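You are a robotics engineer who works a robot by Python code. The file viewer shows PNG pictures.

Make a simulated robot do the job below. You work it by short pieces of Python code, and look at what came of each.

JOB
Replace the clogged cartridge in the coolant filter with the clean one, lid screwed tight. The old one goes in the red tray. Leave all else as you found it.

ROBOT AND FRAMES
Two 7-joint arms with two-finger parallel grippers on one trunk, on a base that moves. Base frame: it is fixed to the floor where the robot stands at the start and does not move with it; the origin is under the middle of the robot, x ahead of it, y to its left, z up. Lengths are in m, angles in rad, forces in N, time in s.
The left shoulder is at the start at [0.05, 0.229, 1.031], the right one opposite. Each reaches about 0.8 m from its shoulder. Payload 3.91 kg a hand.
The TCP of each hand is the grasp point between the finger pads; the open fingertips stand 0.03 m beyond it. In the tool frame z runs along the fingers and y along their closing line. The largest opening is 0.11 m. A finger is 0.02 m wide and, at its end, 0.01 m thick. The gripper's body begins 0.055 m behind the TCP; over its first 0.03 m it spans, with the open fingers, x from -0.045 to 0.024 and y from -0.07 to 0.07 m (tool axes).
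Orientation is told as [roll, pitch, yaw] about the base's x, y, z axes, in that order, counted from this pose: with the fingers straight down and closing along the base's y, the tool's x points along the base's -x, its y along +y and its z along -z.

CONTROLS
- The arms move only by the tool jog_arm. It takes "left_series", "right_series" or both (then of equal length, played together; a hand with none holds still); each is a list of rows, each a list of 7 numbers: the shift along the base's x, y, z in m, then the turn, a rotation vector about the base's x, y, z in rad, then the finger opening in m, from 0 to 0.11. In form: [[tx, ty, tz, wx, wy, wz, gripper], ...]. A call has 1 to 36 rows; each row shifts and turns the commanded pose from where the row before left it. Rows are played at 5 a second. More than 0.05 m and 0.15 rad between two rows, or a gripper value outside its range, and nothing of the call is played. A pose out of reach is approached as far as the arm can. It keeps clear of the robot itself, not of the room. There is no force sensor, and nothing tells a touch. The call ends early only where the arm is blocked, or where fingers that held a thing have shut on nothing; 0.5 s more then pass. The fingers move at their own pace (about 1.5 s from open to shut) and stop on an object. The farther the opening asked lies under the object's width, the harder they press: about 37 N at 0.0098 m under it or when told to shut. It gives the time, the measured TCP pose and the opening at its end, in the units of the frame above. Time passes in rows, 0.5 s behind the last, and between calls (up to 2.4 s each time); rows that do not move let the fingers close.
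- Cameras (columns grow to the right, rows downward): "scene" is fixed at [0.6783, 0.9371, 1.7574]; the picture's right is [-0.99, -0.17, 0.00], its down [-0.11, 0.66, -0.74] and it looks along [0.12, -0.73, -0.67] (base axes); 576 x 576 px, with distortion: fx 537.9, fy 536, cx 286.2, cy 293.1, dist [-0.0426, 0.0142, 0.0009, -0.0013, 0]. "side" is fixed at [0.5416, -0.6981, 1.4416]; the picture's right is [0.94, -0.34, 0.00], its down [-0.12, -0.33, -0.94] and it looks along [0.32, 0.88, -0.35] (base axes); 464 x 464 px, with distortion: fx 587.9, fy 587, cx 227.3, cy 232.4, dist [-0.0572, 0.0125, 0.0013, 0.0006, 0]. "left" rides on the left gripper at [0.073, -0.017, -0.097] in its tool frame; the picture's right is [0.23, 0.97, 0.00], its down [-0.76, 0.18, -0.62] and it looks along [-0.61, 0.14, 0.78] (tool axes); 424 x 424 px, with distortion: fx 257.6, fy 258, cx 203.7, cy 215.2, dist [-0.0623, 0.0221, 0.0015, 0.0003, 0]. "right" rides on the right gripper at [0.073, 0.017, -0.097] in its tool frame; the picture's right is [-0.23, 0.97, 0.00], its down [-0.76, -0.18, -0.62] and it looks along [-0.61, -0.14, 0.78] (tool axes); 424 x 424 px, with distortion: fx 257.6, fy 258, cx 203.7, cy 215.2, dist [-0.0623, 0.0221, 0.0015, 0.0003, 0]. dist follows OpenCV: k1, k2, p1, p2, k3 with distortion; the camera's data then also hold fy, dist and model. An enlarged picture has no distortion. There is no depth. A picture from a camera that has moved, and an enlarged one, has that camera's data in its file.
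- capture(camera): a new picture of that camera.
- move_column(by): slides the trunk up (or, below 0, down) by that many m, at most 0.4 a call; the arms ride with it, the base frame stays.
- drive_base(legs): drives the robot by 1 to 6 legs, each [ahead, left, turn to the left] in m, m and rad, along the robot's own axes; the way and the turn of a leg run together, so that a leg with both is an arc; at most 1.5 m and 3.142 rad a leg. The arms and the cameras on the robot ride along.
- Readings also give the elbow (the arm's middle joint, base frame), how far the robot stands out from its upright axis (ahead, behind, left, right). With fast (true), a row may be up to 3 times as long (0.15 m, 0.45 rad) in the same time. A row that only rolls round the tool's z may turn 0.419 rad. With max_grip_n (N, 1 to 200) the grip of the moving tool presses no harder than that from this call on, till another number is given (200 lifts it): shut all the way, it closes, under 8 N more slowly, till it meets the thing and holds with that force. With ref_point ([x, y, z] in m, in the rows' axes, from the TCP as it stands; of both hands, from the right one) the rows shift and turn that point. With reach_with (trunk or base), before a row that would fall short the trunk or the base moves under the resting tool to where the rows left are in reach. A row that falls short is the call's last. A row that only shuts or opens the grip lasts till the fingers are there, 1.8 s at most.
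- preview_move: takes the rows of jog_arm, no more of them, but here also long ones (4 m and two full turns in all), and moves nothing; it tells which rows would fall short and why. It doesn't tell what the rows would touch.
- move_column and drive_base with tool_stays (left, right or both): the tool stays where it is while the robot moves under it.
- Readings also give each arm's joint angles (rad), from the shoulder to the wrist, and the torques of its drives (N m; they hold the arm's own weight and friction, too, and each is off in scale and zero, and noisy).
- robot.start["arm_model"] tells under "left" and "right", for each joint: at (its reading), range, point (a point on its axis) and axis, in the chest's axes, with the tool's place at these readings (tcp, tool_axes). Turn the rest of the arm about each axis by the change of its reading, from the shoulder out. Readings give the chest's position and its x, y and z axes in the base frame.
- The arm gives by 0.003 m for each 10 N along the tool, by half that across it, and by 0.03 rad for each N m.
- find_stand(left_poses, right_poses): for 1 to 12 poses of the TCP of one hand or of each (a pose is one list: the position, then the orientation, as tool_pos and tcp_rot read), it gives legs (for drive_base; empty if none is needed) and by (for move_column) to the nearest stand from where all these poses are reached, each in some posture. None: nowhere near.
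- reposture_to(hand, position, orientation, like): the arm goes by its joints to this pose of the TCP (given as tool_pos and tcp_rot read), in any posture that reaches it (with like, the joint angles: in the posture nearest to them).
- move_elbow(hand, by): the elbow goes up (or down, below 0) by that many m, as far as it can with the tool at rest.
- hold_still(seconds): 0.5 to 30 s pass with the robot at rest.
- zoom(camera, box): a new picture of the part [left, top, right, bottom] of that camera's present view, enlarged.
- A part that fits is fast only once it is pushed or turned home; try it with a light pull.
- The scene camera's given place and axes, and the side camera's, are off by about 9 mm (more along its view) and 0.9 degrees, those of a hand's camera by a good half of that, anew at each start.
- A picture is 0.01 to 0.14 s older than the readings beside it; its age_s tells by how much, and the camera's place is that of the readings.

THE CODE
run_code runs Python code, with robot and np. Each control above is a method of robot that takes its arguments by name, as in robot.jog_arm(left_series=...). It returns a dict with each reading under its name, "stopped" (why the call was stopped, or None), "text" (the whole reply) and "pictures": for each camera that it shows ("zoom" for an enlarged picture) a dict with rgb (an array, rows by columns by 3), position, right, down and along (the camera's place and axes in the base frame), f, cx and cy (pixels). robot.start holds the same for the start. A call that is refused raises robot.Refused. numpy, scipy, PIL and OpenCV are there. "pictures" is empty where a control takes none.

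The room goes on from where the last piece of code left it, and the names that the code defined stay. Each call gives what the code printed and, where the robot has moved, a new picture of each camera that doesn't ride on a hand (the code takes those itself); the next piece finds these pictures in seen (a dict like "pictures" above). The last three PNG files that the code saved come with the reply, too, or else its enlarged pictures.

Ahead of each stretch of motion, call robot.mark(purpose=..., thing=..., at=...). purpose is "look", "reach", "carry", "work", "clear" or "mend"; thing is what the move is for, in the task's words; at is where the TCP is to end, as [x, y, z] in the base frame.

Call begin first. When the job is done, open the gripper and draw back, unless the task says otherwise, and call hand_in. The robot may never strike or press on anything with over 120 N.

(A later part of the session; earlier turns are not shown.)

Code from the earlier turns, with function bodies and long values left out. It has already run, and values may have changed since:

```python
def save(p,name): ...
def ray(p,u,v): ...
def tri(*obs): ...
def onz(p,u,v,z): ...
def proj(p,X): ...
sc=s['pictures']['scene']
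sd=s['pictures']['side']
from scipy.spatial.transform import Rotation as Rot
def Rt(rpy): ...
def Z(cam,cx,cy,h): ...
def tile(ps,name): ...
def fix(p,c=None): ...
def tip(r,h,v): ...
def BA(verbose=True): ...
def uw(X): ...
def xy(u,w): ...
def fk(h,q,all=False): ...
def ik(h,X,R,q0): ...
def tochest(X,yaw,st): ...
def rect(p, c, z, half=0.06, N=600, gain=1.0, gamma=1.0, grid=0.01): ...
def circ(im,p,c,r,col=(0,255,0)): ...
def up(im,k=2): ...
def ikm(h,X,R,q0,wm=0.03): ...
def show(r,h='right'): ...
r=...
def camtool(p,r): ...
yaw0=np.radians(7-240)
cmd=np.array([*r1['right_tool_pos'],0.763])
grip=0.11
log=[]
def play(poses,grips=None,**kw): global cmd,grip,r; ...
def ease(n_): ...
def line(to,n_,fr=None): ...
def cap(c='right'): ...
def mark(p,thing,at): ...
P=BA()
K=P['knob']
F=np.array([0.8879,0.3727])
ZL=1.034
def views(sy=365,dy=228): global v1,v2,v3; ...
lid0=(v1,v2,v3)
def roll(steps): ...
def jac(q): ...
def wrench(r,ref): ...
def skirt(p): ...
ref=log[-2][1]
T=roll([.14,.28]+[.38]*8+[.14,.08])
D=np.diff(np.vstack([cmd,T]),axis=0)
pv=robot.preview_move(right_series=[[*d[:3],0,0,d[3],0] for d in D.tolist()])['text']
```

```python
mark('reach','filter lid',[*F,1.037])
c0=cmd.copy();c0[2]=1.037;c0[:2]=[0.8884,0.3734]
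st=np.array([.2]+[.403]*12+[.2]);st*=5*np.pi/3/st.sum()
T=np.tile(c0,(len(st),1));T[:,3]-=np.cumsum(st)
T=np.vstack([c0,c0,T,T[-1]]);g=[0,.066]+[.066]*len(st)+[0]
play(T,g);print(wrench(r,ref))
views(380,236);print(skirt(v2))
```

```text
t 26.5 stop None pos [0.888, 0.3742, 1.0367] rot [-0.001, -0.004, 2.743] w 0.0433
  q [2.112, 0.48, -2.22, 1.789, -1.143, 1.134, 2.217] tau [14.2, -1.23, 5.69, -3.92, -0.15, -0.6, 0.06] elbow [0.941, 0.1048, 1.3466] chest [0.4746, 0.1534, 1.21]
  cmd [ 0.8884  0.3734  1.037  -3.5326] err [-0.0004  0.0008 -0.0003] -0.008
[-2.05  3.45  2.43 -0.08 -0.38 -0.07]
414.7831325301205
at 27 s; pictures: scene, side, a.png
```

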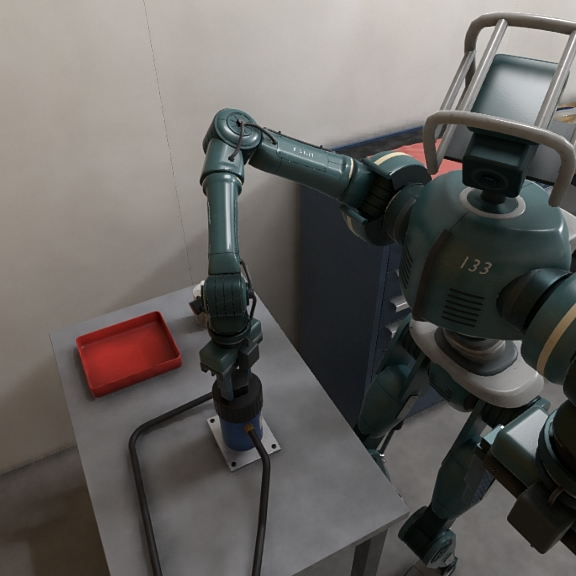

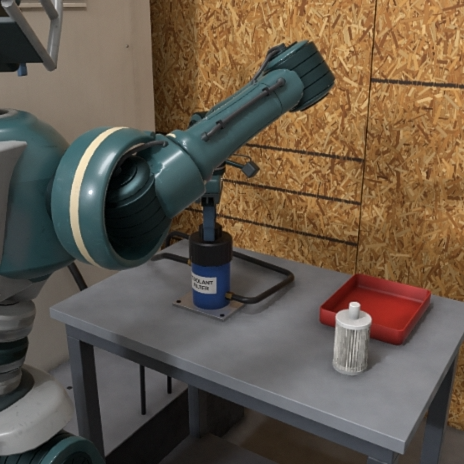

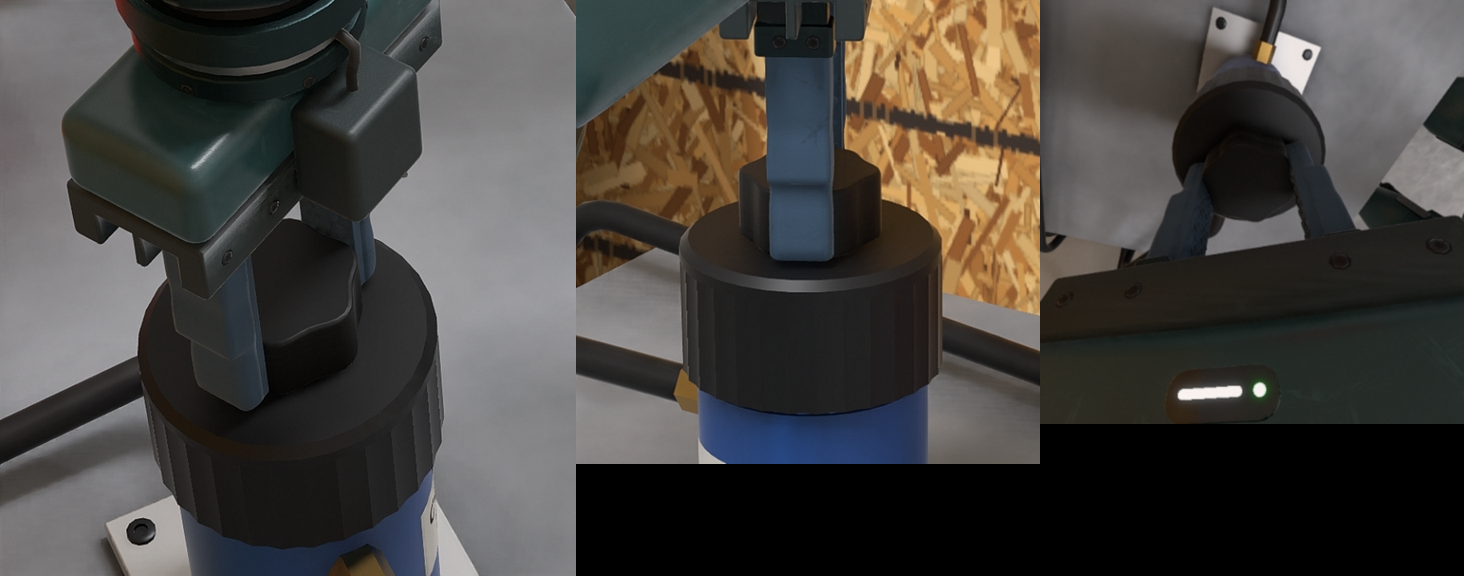

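```python
def rim(p):
    b=p['rgb'].astype(float).mean(2)[255:315,222:240].mean(1);b=np.clip(b-(b.max()+np.median(b))/2,0,None)
    return 255+(b*np.arange(len(b))).sum()/b.sum()
rim0=rim(lid0[1]);PX=0.355
def rise():return (rim0-rim(Z('side',210,236,39)))*PX
print(rim0,rise())
mark('work','filter lid',[*F,1.042])
turned=5.77
for k,(stp,dz) in enumerate([([.14,.3,.3,.14],.0036),([.14,.3,.35,.35,.3,.13],.0007),([.14,.3,.35,.35,.3,.13],.0008),([.14,.3,.33,.3,.13],.0006)]):
    T=roll(stp);T[:,2]+=dz;play(T);turned+=sum(stp)
    ri=rise();print('turns',turned/2/np.pi,'rise',ri,'thread',turned/2/np.pi*3,wrench(r,ref))
    if r['stopped'] or ri-turned/2/np.pi*3>1.3:break
views(380,236)
```

```text
293.6507391263148 2.765922393683054
t 27.7 stop None pos [0.8876, 0.3733, 1.0365] rot [0.002, -0.005, -2.652] w 0.0433
  q [2.044, 0.524, -2.124, 1.789, -1.211, 1.21, 1.36] tau [16.73, 0.18, 7.32, -5.26, -0.77, -0.32, 0.03] elbow [0.9475, 0.0988, 1.3281] chest [0.4747, 0.1537, 1.2098]
  cmd [ 0.8884  0.3734  1.0406 -2.6526] err [-0.0008 -0.0001 -0.0041] 0.001
turns 1.058380371561104 rise 3.1725029213017497 thread 3.1751411146833117 [ 1.07  2.09  8.84  0.09 -0.45 -0.03]
t 29.2 stop None pos [0.8889, 0.3724, 1.0366] rot [-0.001, -0.004, -1.084] w 0.0433
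  q [1.929, 0.574, -1.967, 1.791, -1.314, 1.326, -0.171] tau [17.6, -0.1, 9.12, -3.98, -0.46, -0.3, 0.01] elbow [0.9592, 0.0891, 1.2972] chest [0.4756, 0.1532, 1.2088]
  cmd [ 0.8884  0.3734  1.0413 -1.0826] err [ 0.0005 -0.001  -0.0047] -0.001
turns 1.3082536322153795 rise 3.9374036985937826 thread 3.9247608966461387 [-2.010e+00 -1.020e+00  1.247e+01  5.900e-01 -6.700e-01 -1.000e-02]
t 30.8 stop None pos [0.8884, 0.3741, 1.0376] rot [-0.001, -0.005, 0.484] w 0.0433
  q [1.857, 0.599, -1.874, 1.792, -1.372, 1.386, -1.721] tau [16.35, -1.55, 8.58, -2.22, 0.22, -0.08, -0.01] elbow [0.9669, 0.0861, 1.2817] chest [0.475, 0.1551, 1.2104]
  cmd [0.8884 0.3734 1.0421 0.4874] err [ 0.      0.0007 -0.0045] -0.003
turns 1.5581268928696552 rise 4.6698033659963665 thread 4.674380678608966 [-6.120e+00 -1.870e+00  1.085e+01  3.100e-01 -8.500e-01  1.000e-02]
t 32.1 stop None pos [0.8879, 0.3744, 1.0381] rot [0.0, -0.003, 1.684] w 0.0433
  q [1.81, 0.609, -1.812, 1.792, -1.401, 1.428, -2.915] tau [17.02, 0.47, 8.2, -2.54, -0.43, 0.0, 0.0] elbow [0.971, 0.0873, 1.2675] chest [0.4747, 0.1549, 1.2101]
  cmd [0.8884 0.3734 1.0427 1.6874] err [-0.0005  0.001  -0.0046] -0.003
turns 1.7491128245799297 rise 5.2630040793064765 thread 5.247338473739789 [-3.190e+00 -7.550e+00  1.086e+01  1.530e+00 -9.600e-01 -1.000e-02]
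at 32 s; pictures: scene, side, a.png
```

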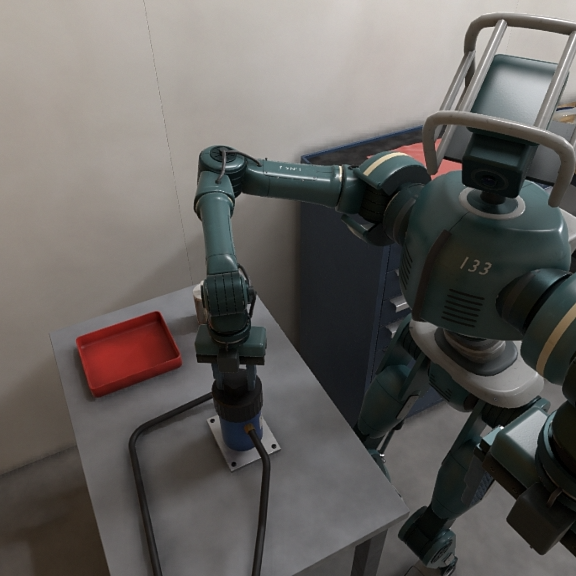

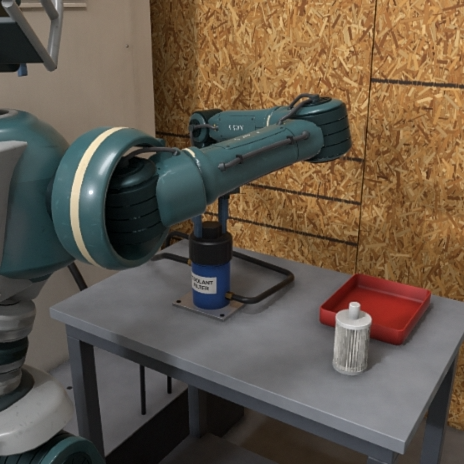

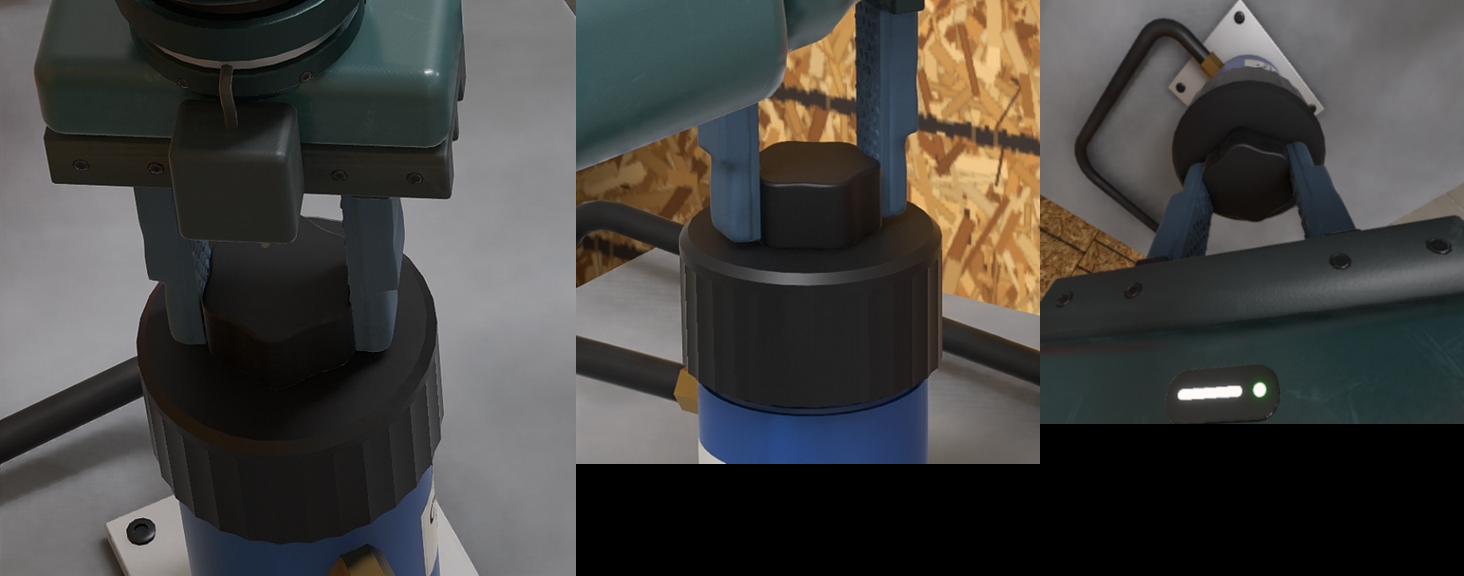

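```python
def rewind(z,ang):
    c0=cmd.copy();c0[2]=z
    m=int(np.ceil((abs(ang)-.4)/.405));st=np.array([.2]+[.403]*m+[.2]);st*=ang/st.sum()
    T=np.tile(c0,(len(st),1));T[:,3]+=np.cumsum(st)
    pre=[c0] if abs(z-cmd[2])>1e-4 else []
    T=np.vstack(pre+[c0,T,T[-1]]);g=[0]*len(pre)+[.066]+[.066]*len(st)+[0]
    return play(T,g)
mark('reach','filter lid',[*F,1.040])
rewind(1.040,-5*np.pi/3);print(rise())
if not r['stopped'] and abs(r['right_width']-.0433)<.002:
    mark('work','filter lid',[*F,1.045])
    for k,(stp,dz) in enumerate([([.14,.3,.35,.35,.35,.3,.13],.0042),([.14,.3,.35,.35,.3,.13],.0007),([.14,.3,.4,.4,.35,.13],.0008)]):
        T=roll(stp);T[:,2]+=dz;play(T);turned+=sum(stp)
        ri=rise();print('turns',turned/2/np.pi,'rise',ri,'thread',turned/2/np.pi*3,wrench(r,ref))
        if r['stopped'] or abs(ri-turned/2/np.pi*3)>0.5:break
views(380,236)
```

```text
t 37.2 stop None pos [0.8876, 0.3728, 1.0399] rot [0.002, -0.002, 2.733] w 0.0437
  q [2.117, 0.483, -2.217, 1.789, -1.138, 1.145, 2.224] tau [13.05, -0.83, 4.61, -3.09, 0.03, -0.06, 0.03] elbow [0.9357, 0.1016, 1.3456] chest [0.4744, 0.1544, 1.21]
  cmd [ 0.8884  0.3734  1.04   -3.5486] err [-0.0008 -0.0006 -0.0001] -0.002
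5.245811407617886
t 39.0 stop None pos [0.8886, 0.373, 1.0419] rot [0.0, -0.002, -1.629] w 0.0437
  q [1.967, 0.562, -2.011, 1.789, -1.283, 1.299, 0.367] tau [16.9, -0.52, 8.37, -4.08, -0.63, -0.36, -0.05] elbow [0.9568, 0.0909, 1.3054] chest [0.4748, 0.1543, 1.2099]
  cmd [ 0.8884  0.3734  1.0442 -1.6286] err [ 0.0002 -0.0004 -0.0023] -0.0
turns 2.0546903153163685 rise 6.20991468175974 thread 6.164070945949105 [-1.9   0.62 10.02  0.38 -0.79  0.05]
t 40.5 stop None pos [0.8879, 0.3733, 1.0411] rot [0.002, -0.002, -0.062] w 0.0437
  q [1.871, 0.597, -1.881, 1.794, -1.36, 1.384, -1.176] tau [16.8, -0.75, 8.62, -2.65, 0.14, 0.03, -0.09] elbow [0.9627, 0.0866, 1.2847] chest [0.4756, 0.1541, 1.2098]
  cmd [ 0.8884  0.3734  1.0449 -0.0586] err [-0.0005 -0.0001 -0.0038] -0.003
turns 2.3045635759706444 rise 6.934132586990528 thread 6.913690727911933 [-4.3  -3.03 11.89  0.45 -0.61  0.09]
t 42.1 stop None pos [0.8882, 0.3725, 1.0418] rot [0.002, -0.002, 1.656] w 0.0437
  q [1.801, 0.613, -1.789, 1.791, -1.403, 1.447, -2.887] tau [17.53, 0.32, 8.91, -2.76, -0.54, -0.05, 0.04] elbow [0.967, 0.0846, 1.267] chest [0.4764, 0.1547, 1.209]
  cmd [0.8884 0.3734 1.0457 1.6614] err [-0.0002 -0.0009 -0.0039] -0.005
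turns 2.5783100780887045 rise 7.798108929254012 thread 7.7349302342661135 [-3.14 -6.44 12.16  1.41 -1.04 -0.05]
at 42 s; pictures: scene, side, a.png
```

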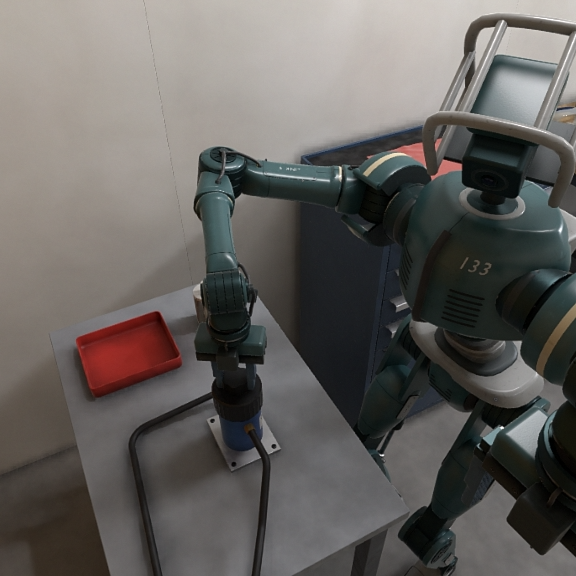

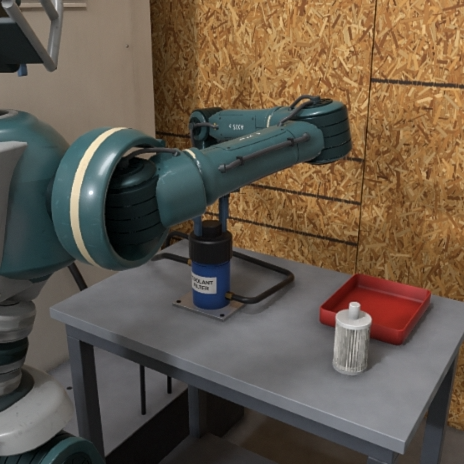

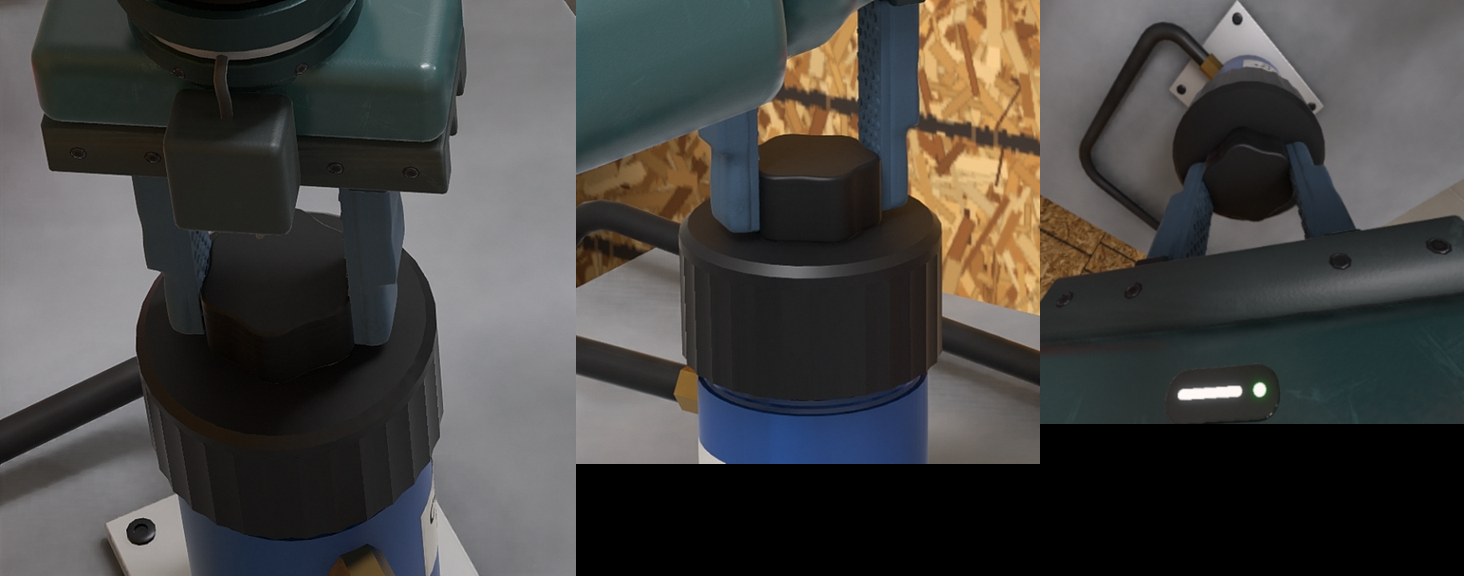

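```python
def unscrew_stroke():
    global turned
    z=1.0345+turned/2/np.pi*.003
    mark('reach','filter lid',[*F,z])
    rewind(z,-5*np.pi/3);print(rise())
    if r['stopped'] or abs(r['right_width']-.0433)>.002:return
    mark('work','filter lid',[*F,z+.006])
    stp=np.array([.14,.3]+[.4]*11+[.256,.14])
    T=roll(stp);T[:,2]+=.003;T[-1,2]+=.003;play(T);turned+=stp.sum()
    ri=rise();print('turns',turned/2/np.pi,'rise',ri,'thread',turned/2/np.pi*3,wrench(r,ref))
def rim(p):
    b=p['rgb'].astype(float).mean(2)[235:305,222:240].mean(1);b=np.clip(b-(b.max()+np.median(b))/2,0,None)
    i=b.argmax();m=np.abs(np.arange(len(b))-i)<10
    return 235+(b*m*np.arange(len(b))).sum()/(b*m).sum()
rim0=rim(lid0[1]);print(rim0,rise())
unscrew_stroke();views(380,236)
```

```text
293.1320055140942 7.795088417503145
t 47.0 stop None pos [0.8882, 0.3723, 1.0416] rot [-0.001, 0.0, 2.707] w 0.0437
  q [2.101, 0.497, -2.187, 1.789, -1.159, 1.169, 2.26] tau [13.15, -0.91, 4.9, -3.1, -0.09, -0.03, 0.07] elbow [0.9388, 0.1035, 1.3437] chest [0.4746, 0.1535, 1.2089]
  cmd [ 0.8884  0.3734  1.0422 -3.5746] err [-0.0002 -0.0011 -0.0006] -0.002
7.7692376132574825
t 50.5 stop None pos [0.8889, 0.3748, 1.0476] rot [0.005, 0.0, 1.663] w 0.0437
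  q [1.787, 0.614, -1.761, 1.784, -1.407, 1.473, -2.897] tau [13.44, -0.34, 6.13, -1.58, -0.11, -0.12, 0.04] elbow [0.9721, 0.0874, 1.2649] chest [0.474, 0.1543, 1.2105]
  cmd [0.8884 0.3734 1.0482 1.6614] err [ 0.0005  0.0014 -0.0006] 0.002
turns 3.4116453601178685 rise 13.601416547477115 thread 10.234936080353606 [-5.15 -7.42  2.71  1.52 -0.98 -0.05]
at 50 s; pictures: scene, side, a.png
```

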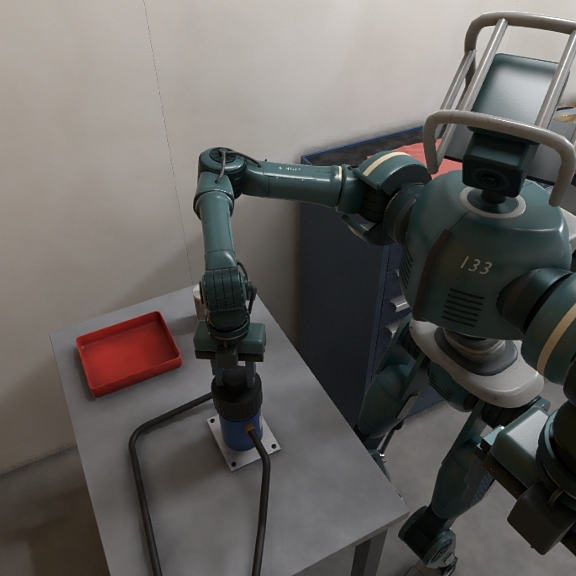

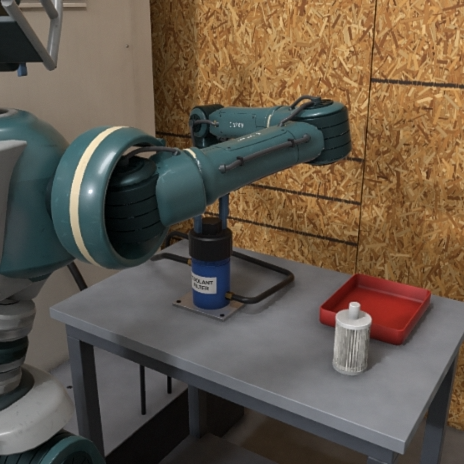

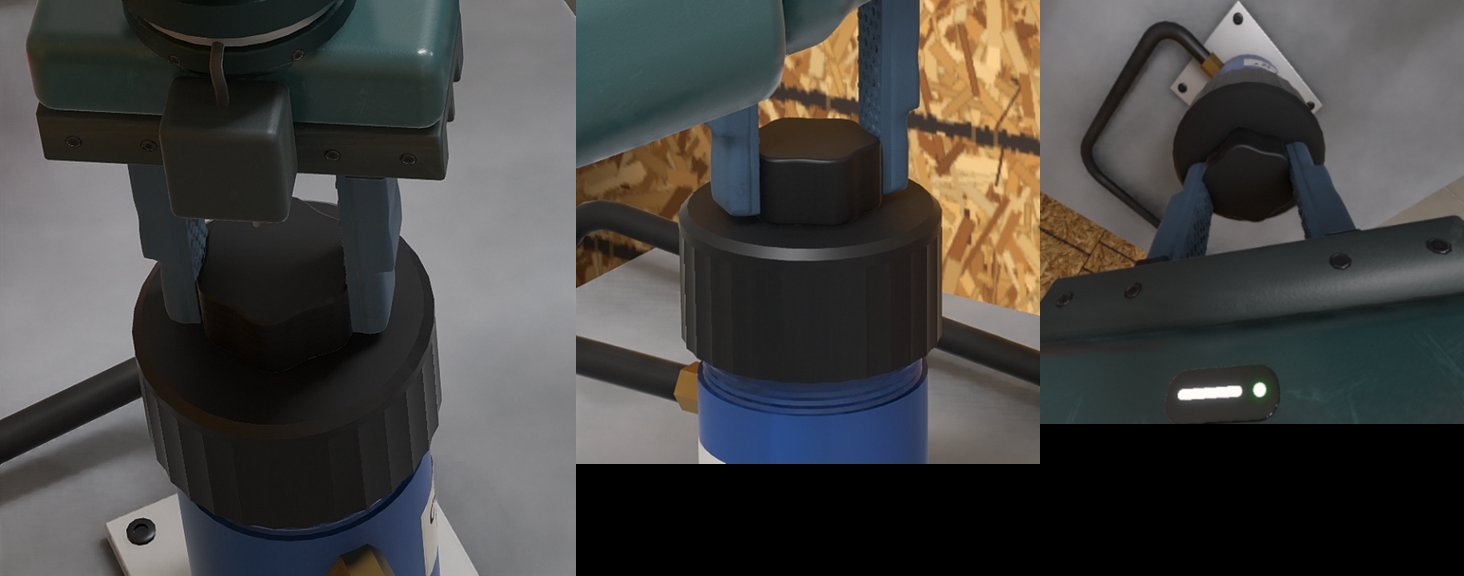

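```python
A=P['A'][:2];t=(P['B']-P['A'])[:2];t/=np.linalg.norm(t);n=np.array([-t[1],t[0]]);TZ=0.8497
def path(wps,rad=0.04,vmax=0.035,acc=0.008,vend=0.003,yaw=None,ywin=(0.1,0.9)):
    W=[cmd[:3].copy()]+[np.array(w_,float) for w_ in wps];pts=[W[0]]
    rads=[rad]*(len(W)-2) if np.isscalar(rad) else rad
    for i in range(1,len(W)-1):
        a,b,c=W[i-1],W[i],W[i+1];rr=rads[i-1];ri,ro=(rr,rr) if np.isscalar(rr) else rr
        p0=b+(a-b)/np.linalg.norm(a-b)*ri;p2=b+(c-b)/np.linalg.norm(c-b)*ro
        pts+=[(1-x)**2*p0+2*x*(1-x)*b+x*x*p2 for x in np.linspace(0,1,20)]
    pts=np.array(pts+[W[-1]]);S_=np.r_[0,np.cumsum(np.linalg.norm(np.diff(pts,axis=0),axis=1))];L=S_[-1]
    ss=np.linspace(0,L,2000);v=np.minimum(vmax,np.minimum(np.sqrt(.003**2+2*acc*ss),np.sqrt(vend**2+2*acc*.6*(L-ss))))
    tt=np.r_[0,np.cumsum(np.diff(ss)/v[1:])];N=int(np.ceil(tt[-1]));sk=np.interp(np.arange(1,N+1)/N*tt[-1],tt,ss)
    T=np.stack([np.interp(sk,S_,pts[:,i]) for i in range(3)]+[np.full(N,cmd[3])],1)
    if yaw is not None:
        x=np.clip((np.arange(1,N+1)/N-ywin[0])/(ywin[1]-ywin[0]),0,1);T[:,3]+=(yaw-cmd[3])*(.5*x+.5*x*x*(3-2*x))
    return T
def check(T):
    D=np.diff(np.vstack([cmd,T]),axis=0)
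    tx=robot.preview_move(right_series=[[*d[:3],0,0,d[3],float(grip)] for d in D.tolist()])['text']
    print(len(T),'rows',np.linalg.norm(D[:,:3],axis=1).max().round(3),np.abs(D[:,3]).max().round(3),tx);return tx.startswith('every')
LIDOFF=cmd.copy();LS=xy(.115,.465)
T=path([[*cmd[:2],1.118],[*LS,1.108],[*LS,0.937]],rad=[(.028,.05),(.06,.07)],yaw=0.9,ywin=(.25,.8))
if check(T):
    mark('carry','filter lid',[*LS,0.93]);play(T)
    rl=r
    uv=proj(fix(sc),[*LS,.88])[0];m1=Z('scene',*uv,48);uv=proj(fix(sd),[*LS,.88])[0];m2=Z('side',*uv,39)
    ims=[]
    for p in(m1,m2):
        im=p['rgb'].astype('uint8').copy();circ(im,p,[*LS,TZ],.046);circ(im,p,[*LS,TZ+.007],.046,(255,0,0));ims.append({'rgb':im})
    tile(ims,'b.png')
    o1=Z('scene',237,400,48);o2=Z('side',210,255,39);tile([o1,o2,cap()],'a.png')
```

```text
17 rows 0.034 0.101 every row is in reach
t 54.2 stop None pos [0.9319, 0.1736, 0.9375] rot [0.0, 0.002, 0.902] w 0.0437
  q [1.67, 1.278, -1.993, 2.19, -1.738, 1.292, -2.347] tau [7.65, -0.71, 5.23, 0.89, -0.04, -0.06, 0.06] elbow [0.9486, -0.1118, 1.2127] chest [0.4741, 0.1543, 1.2105]
  cmd [0.9332 0.1735 0.937  0.9   ] err [-0.0013  0.0001  0.0005] 0.002
at 54 s; pictures: scene, side, b.png, a.png
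```

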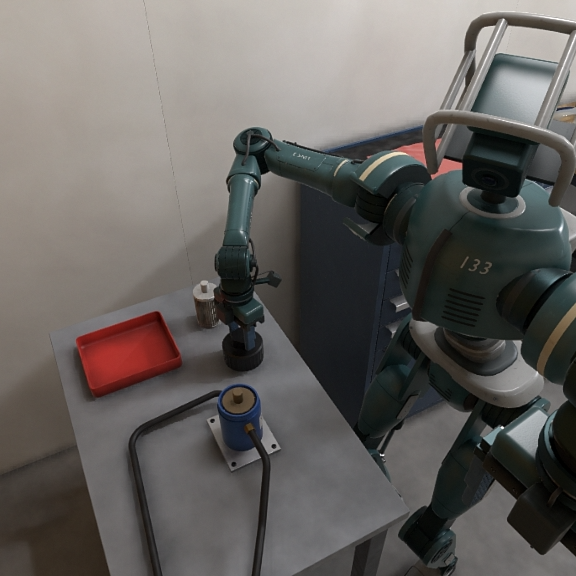

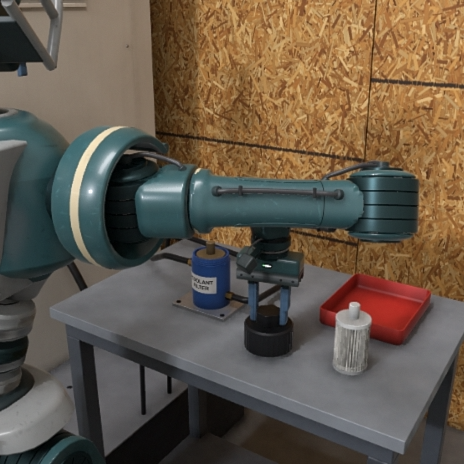

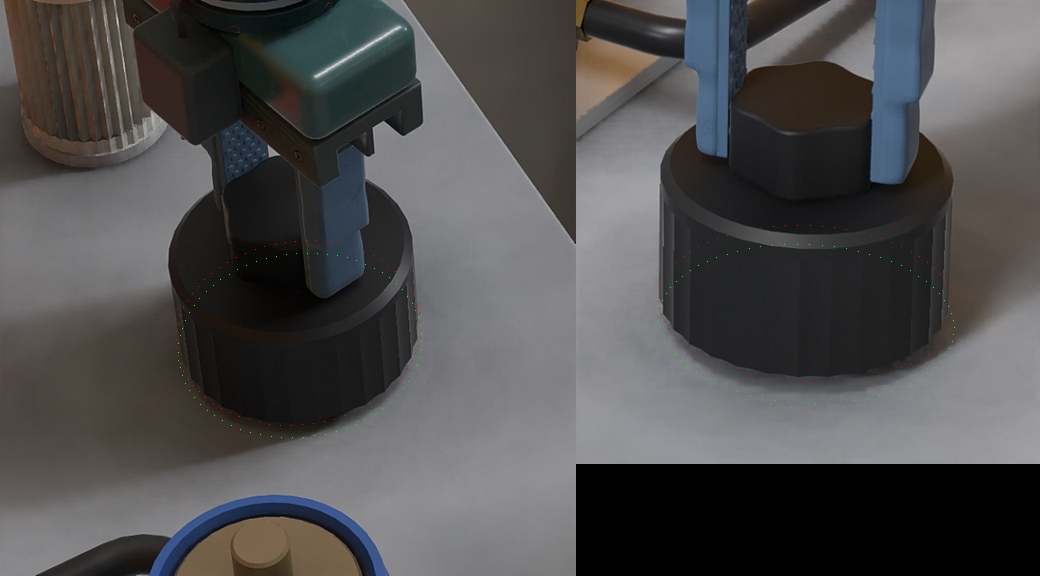

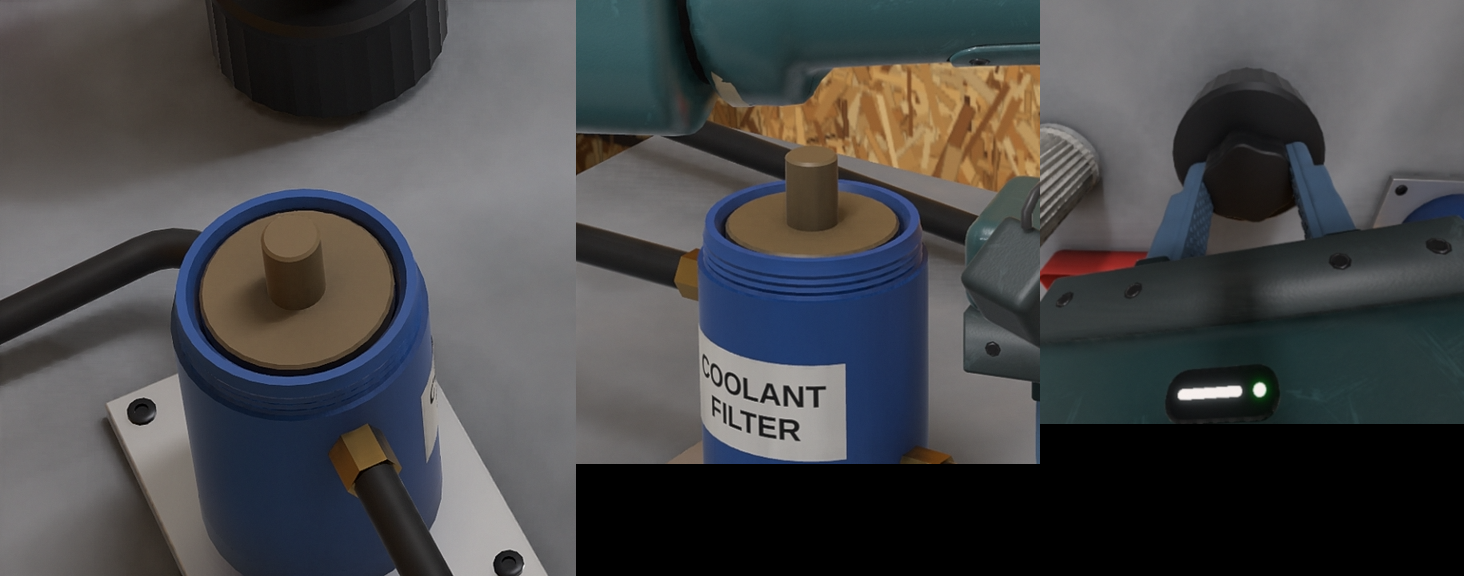

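```python
play([[*LS,.932,.9],[*LS,.9295,.9],[*LS,.928,.9]]);print(wrench(r,rl))
OS,e=tri((fix(o1),291,238),(fix(o2),811-576,156));print('old stem',OS,e)
print('old top',tri((fix(o1),297,287),(fix(o2),812-576,222)),'rim',tri((fix(o1),296.5,286),(fix(o2),812-576,222)))
ims=[]
for p in(o1,o2):
    im=p['rgb'].astype('uint8').copy()
    for rr,z in((.009,OS[2]-.001),(.0335,.9695),(.0375,.9695)):circ(im,p,[K[0],K[1],z],rr,(255,255,0))
    ims.append({'rgb':im})
tile(ims,'a.png')
uv=proj(fix(sd),[*LS,.88])[0];m2b=Z('side',*uv,39);tile([m2,m2b],'b.png')
```

```text
t 55.0 stop None pos [0.9321, 0.1734, 0.9309] rot [0.0, 0.0, 0.902] w 0.0437
  q [1.653, 1.274, -1.998, 2.183, -1.756, 1.272, -2.347] tau [5.96, -1.3, 3.53, 0.11, 0.15, -0.06, 0.03] elbow [0.9493, -0.1105, 1.2106] chest [0.4735, 0.154, 1.2106]
  cmd [0.9332 0.1735 0.928  0.9   ] err [-0.0011 -0.0001  0.0029] 0.002
[ 1.83  3.33 -6.79 -0.66  0.55  0.03]
old stem [0.8879 0.3734 0.9918] [0.0, 0.0]
old top (array([0.8879, 0.3733, 0.9673]), [0.0, 0.0]) rim (array([0.888 , 0.3731, 0.9674]), [0.0002, 0.0002])
at 55 s; pictures: scene, side, a.png, b.png
```

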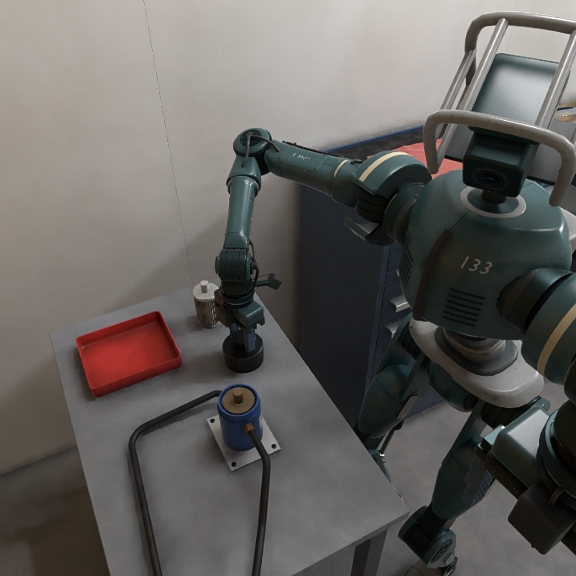

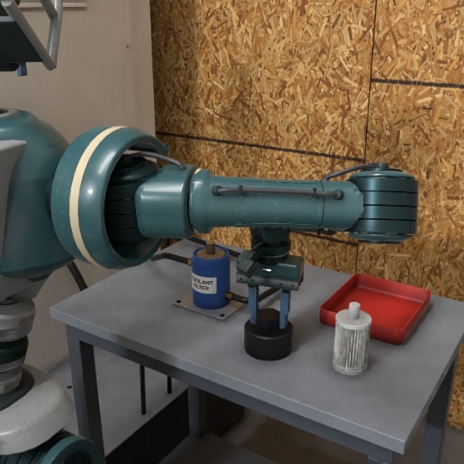

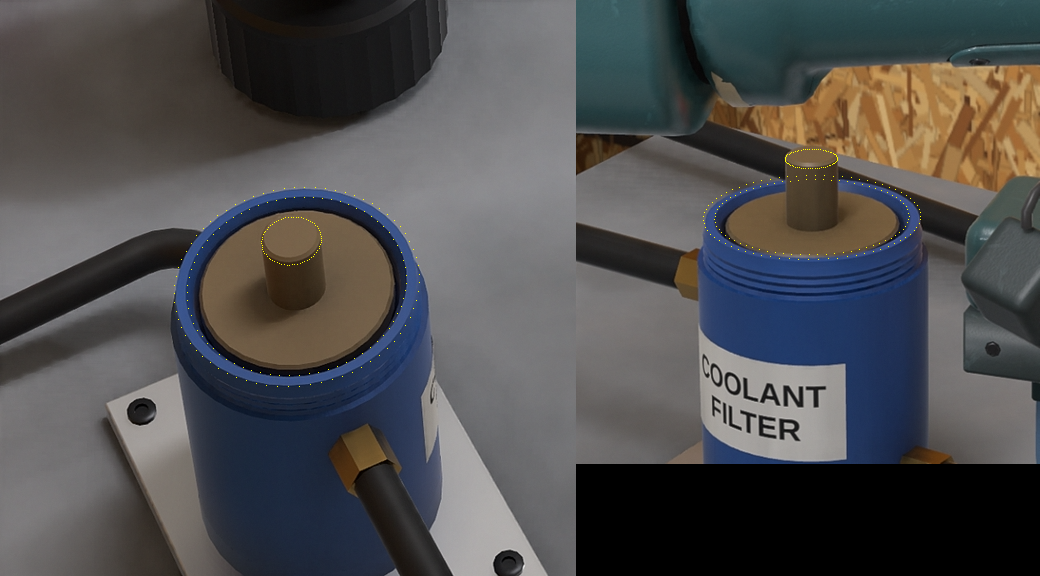

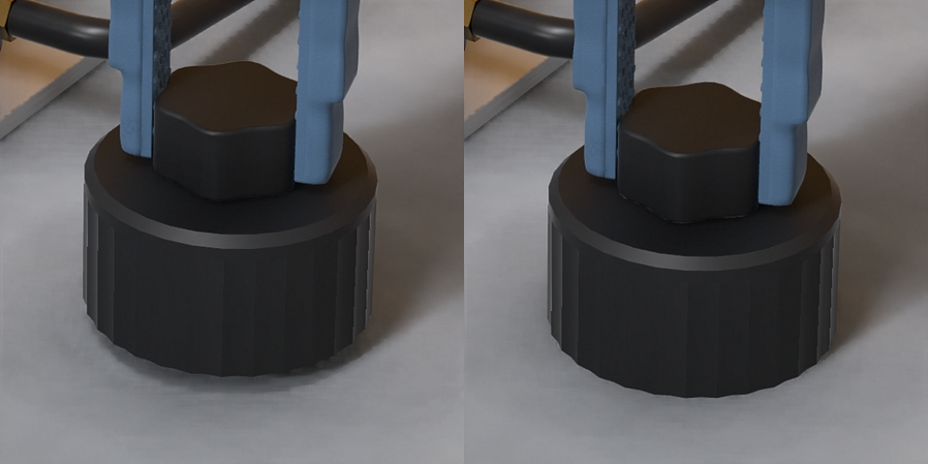

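```python
mark('clear','filter lid',cmd);play([cmd],.066)
FC=np.array([0.8884,0.3734])
T=path([[*LS,1.055],[*FC,1.06],[*FC,1.001]],rad=[(.08,.07),(.05,.035)],yaw=1.15,ywin=(.25,.8))
if check(T):
    mark('reach','clogged cartridge',T[-1]);N=len(T)
    play(T,[.066]*5+[.048]*(N-5));rfree=r
    if not r['stopped']:
        play([cmd],0.0);print(wrench(r,rfree))
views(390,245);old0=(v1,v2,v3)
```

```text
t 55.8 stop None pos [0.9325, 0.1739, 0.9269] rot [0.0, 0.0, 0.902] w 0.0664
  q [1.649, 1.272, -2.0, 2.182, -1.761, 1.269, -2.346] tau [8.0, -0.72, 5.24, 0.82, 0.06, -0.12, 0.04] elbow [0.9493, -0.1105, 1.2106] chest [0.4739, 0.1543, 1.2104]
  cmd [0.9332 0.1735 0.928  0.9   ] err [-0.0007  0.0004 -0.0011] 0.002
15 rows 0.035 0.038 every row is in reach
t 59.1 stop None pos [0.8865, 0.3737, 1.0022] rot [0.002, 0.003, 1.147] w 0.0484
  q [1.726, 0.606, -1.827, 1.789, -1.48, 1.381, -2.368] tau [13.69, -0.72, 5.47, -1.07, -0.07, -0.02, 0.02] elbow [0.9702, 0.0886, 1.2463] chest [0.4751, 0.1548, 1.2088]
  cmd [0.8884 0.3734 1.001  1.15  ] err [-0.0019  0.0003  0.0012] -0.003
t 60.1 stop None pos [0.8865, 0.3738, 1.0022] rot [0.002, 0.001, 1.147] w 0.0168
  q [1.726, 0.606, -1.827, 1.789, -1.48, 1.381, -2.368] tau [13.62, -0.35, 5.97, -1.23, 0.07, -0.03, 0.07] elbow [0.9702, 0.0886, 1.2463] chest [0.475, 0.1548, 1.2088]
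  cmd [0.8884 0.3734 1.001  1.15  ] err [-0.0019  0.0004  0.0012] -0.003
[ 0.5  -0.33  0.75  0.03  0.23 -0.05]
at 60 s; pictures: scene, side, a.png
```

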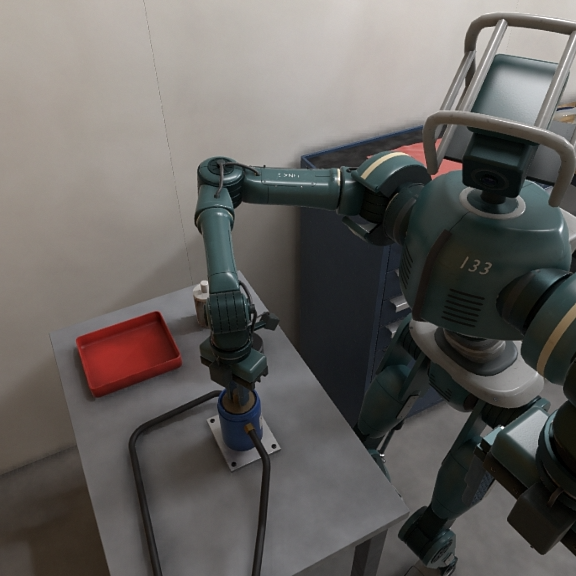

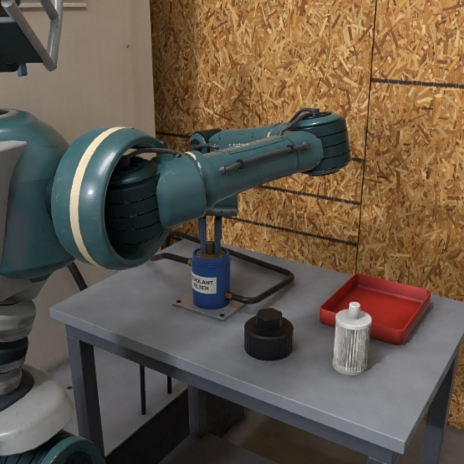

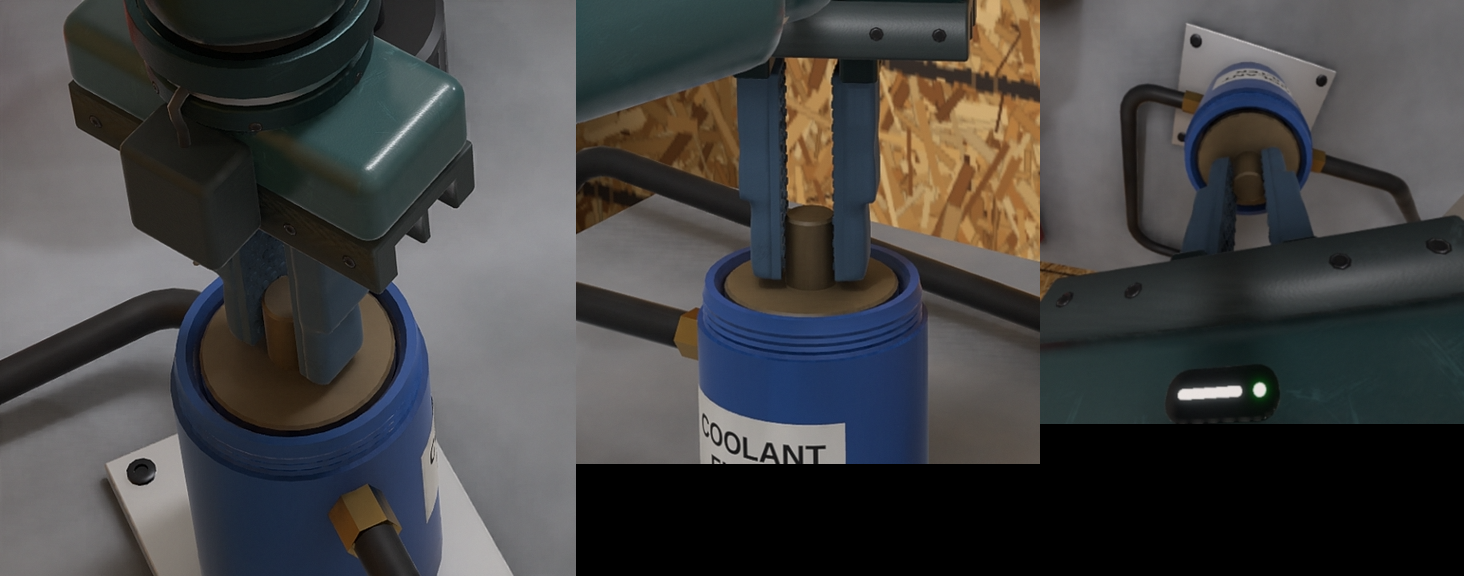

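```python
TR=(P['tr1']+P['tr2']+P['tr3']+P['tr4'])[:2]/4;print(TR,uw(TR))
mark('carry','clogged cartridge',[*TR,.984])
zs=[1.004,1.009,1.016,1.028,1.045,1.066,1.088,1.107,1.12]
play([[*FC,z,1.15] for z in zs]);print(wrench(r,rfree));rup=r
views(375,225);old1=(v1,v2,v3)
```

```text
[1.18903792 0.21348005] [0.343 0.587]
t 62.3 stop None pos [0.8875, 0.3745, 1.1193] rot [0.002, 0.003, 1.146] w 0.0169
  q [1.922, 0.6, -1.709, 1.735, -1.274, 1.587, -2.409] tau [13.57, -1.79, 6.1, -2.25, -0.11, -0.03, 0.13] elbow [0.9583, 0.0799, 1.3007] chest [0.4751, 0.1548, 1.2086]
  cmd [0.8884 0.3734 1.12   1.15  ] err [-0.0009  0.0011 -0.0007] -0.004
[ 1.38  7.68  1.97 -1.43  0.24 -0.1 ]
at 62 s; pictures: scene, side, a.png
```

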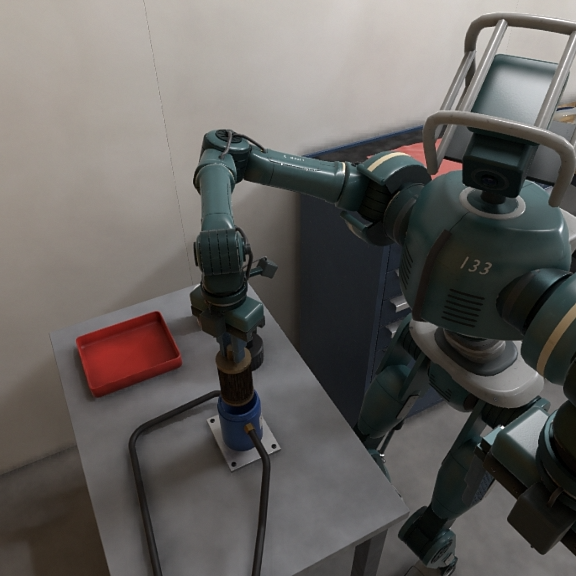

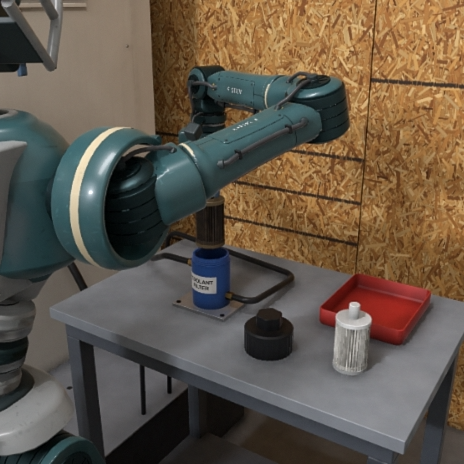

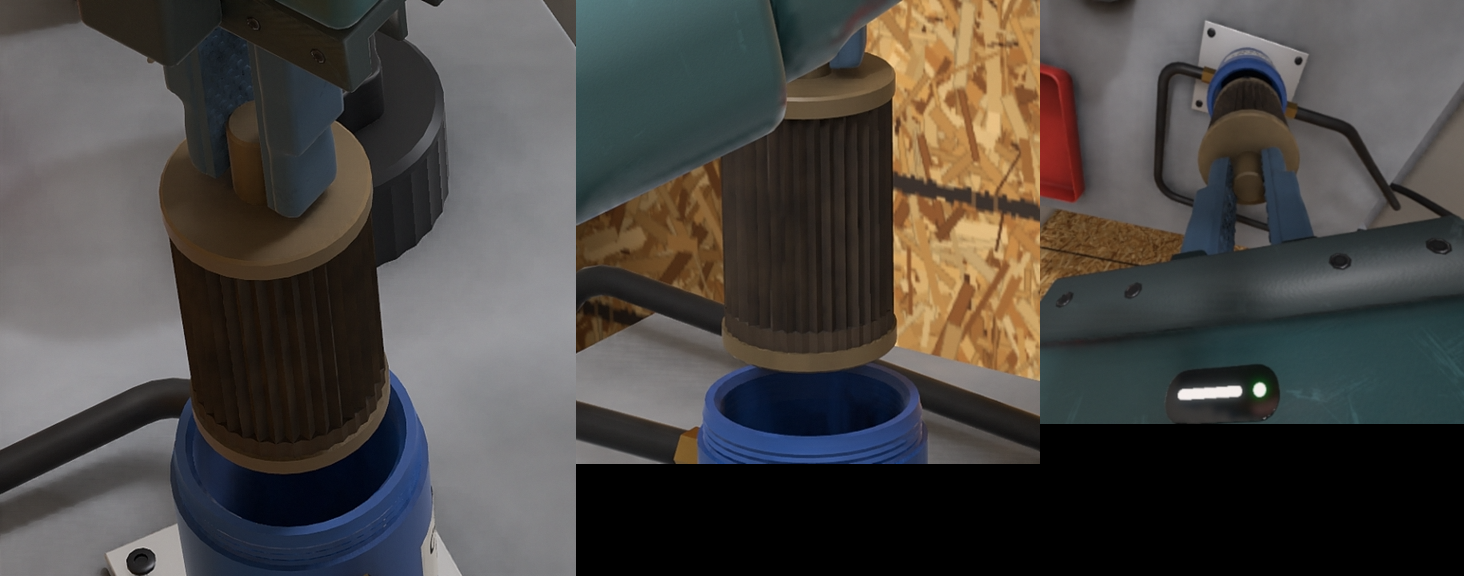

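```python
TS=xy(.335,.587)
T=path([[*TS,1.122],[*TS,.984]],rad=[(.1,.09)],yaw=0.35,ywin=(0,.75),vend=.002)
if check(T):
    mark('carry','clogged cartridge',T[-1]);play(T);rt=r
    def tv(X,z=.9):
        global m1,m2,m3
        m1=Z('scene',*proj(fix(sc),[*X,z])[0],48);m2=Z('side',*proj(fix(sd),[*X,z])[0],42);m3=cap()
    tv(TS)
    ims=[]
    for p in(m1,m2):
        im=p['rgb'].astype('uint8').copy();circ(im,p,[*TS,.853],.03);ims.append({'rgb':im})
    tile(ims+[m3],'a.png')
    o3=Z('scene',237,400,48);o3['rgb']=np.clip(o3['rgb']*2.,0,255);save(o3,'b.png')
```

```text
18 rows 0.034 0.074 every row is in reach
t 66.3 stop None pos [1.1815, 0.2083, 0.9845] rot [0.003, -0.004, 0.348] w 0.0169
  q [1.649, 0.932, -1.847, 1.07, -1.426, 1.403, -2.606] tau [13.41, -1.98, 3.97, -1.04, 0.05, 0.0, 0.05] elbow [0.9794, -0.0085, 1.221] chest [0.4748, 0.1548, 1.2092]
  cmd [1.1823 0.2086 0.984  0.35  ] err [-0.0008 -0.0003  0.0005] -0.002
at 66 s; pictures: scene, side, a.png, b.png
```

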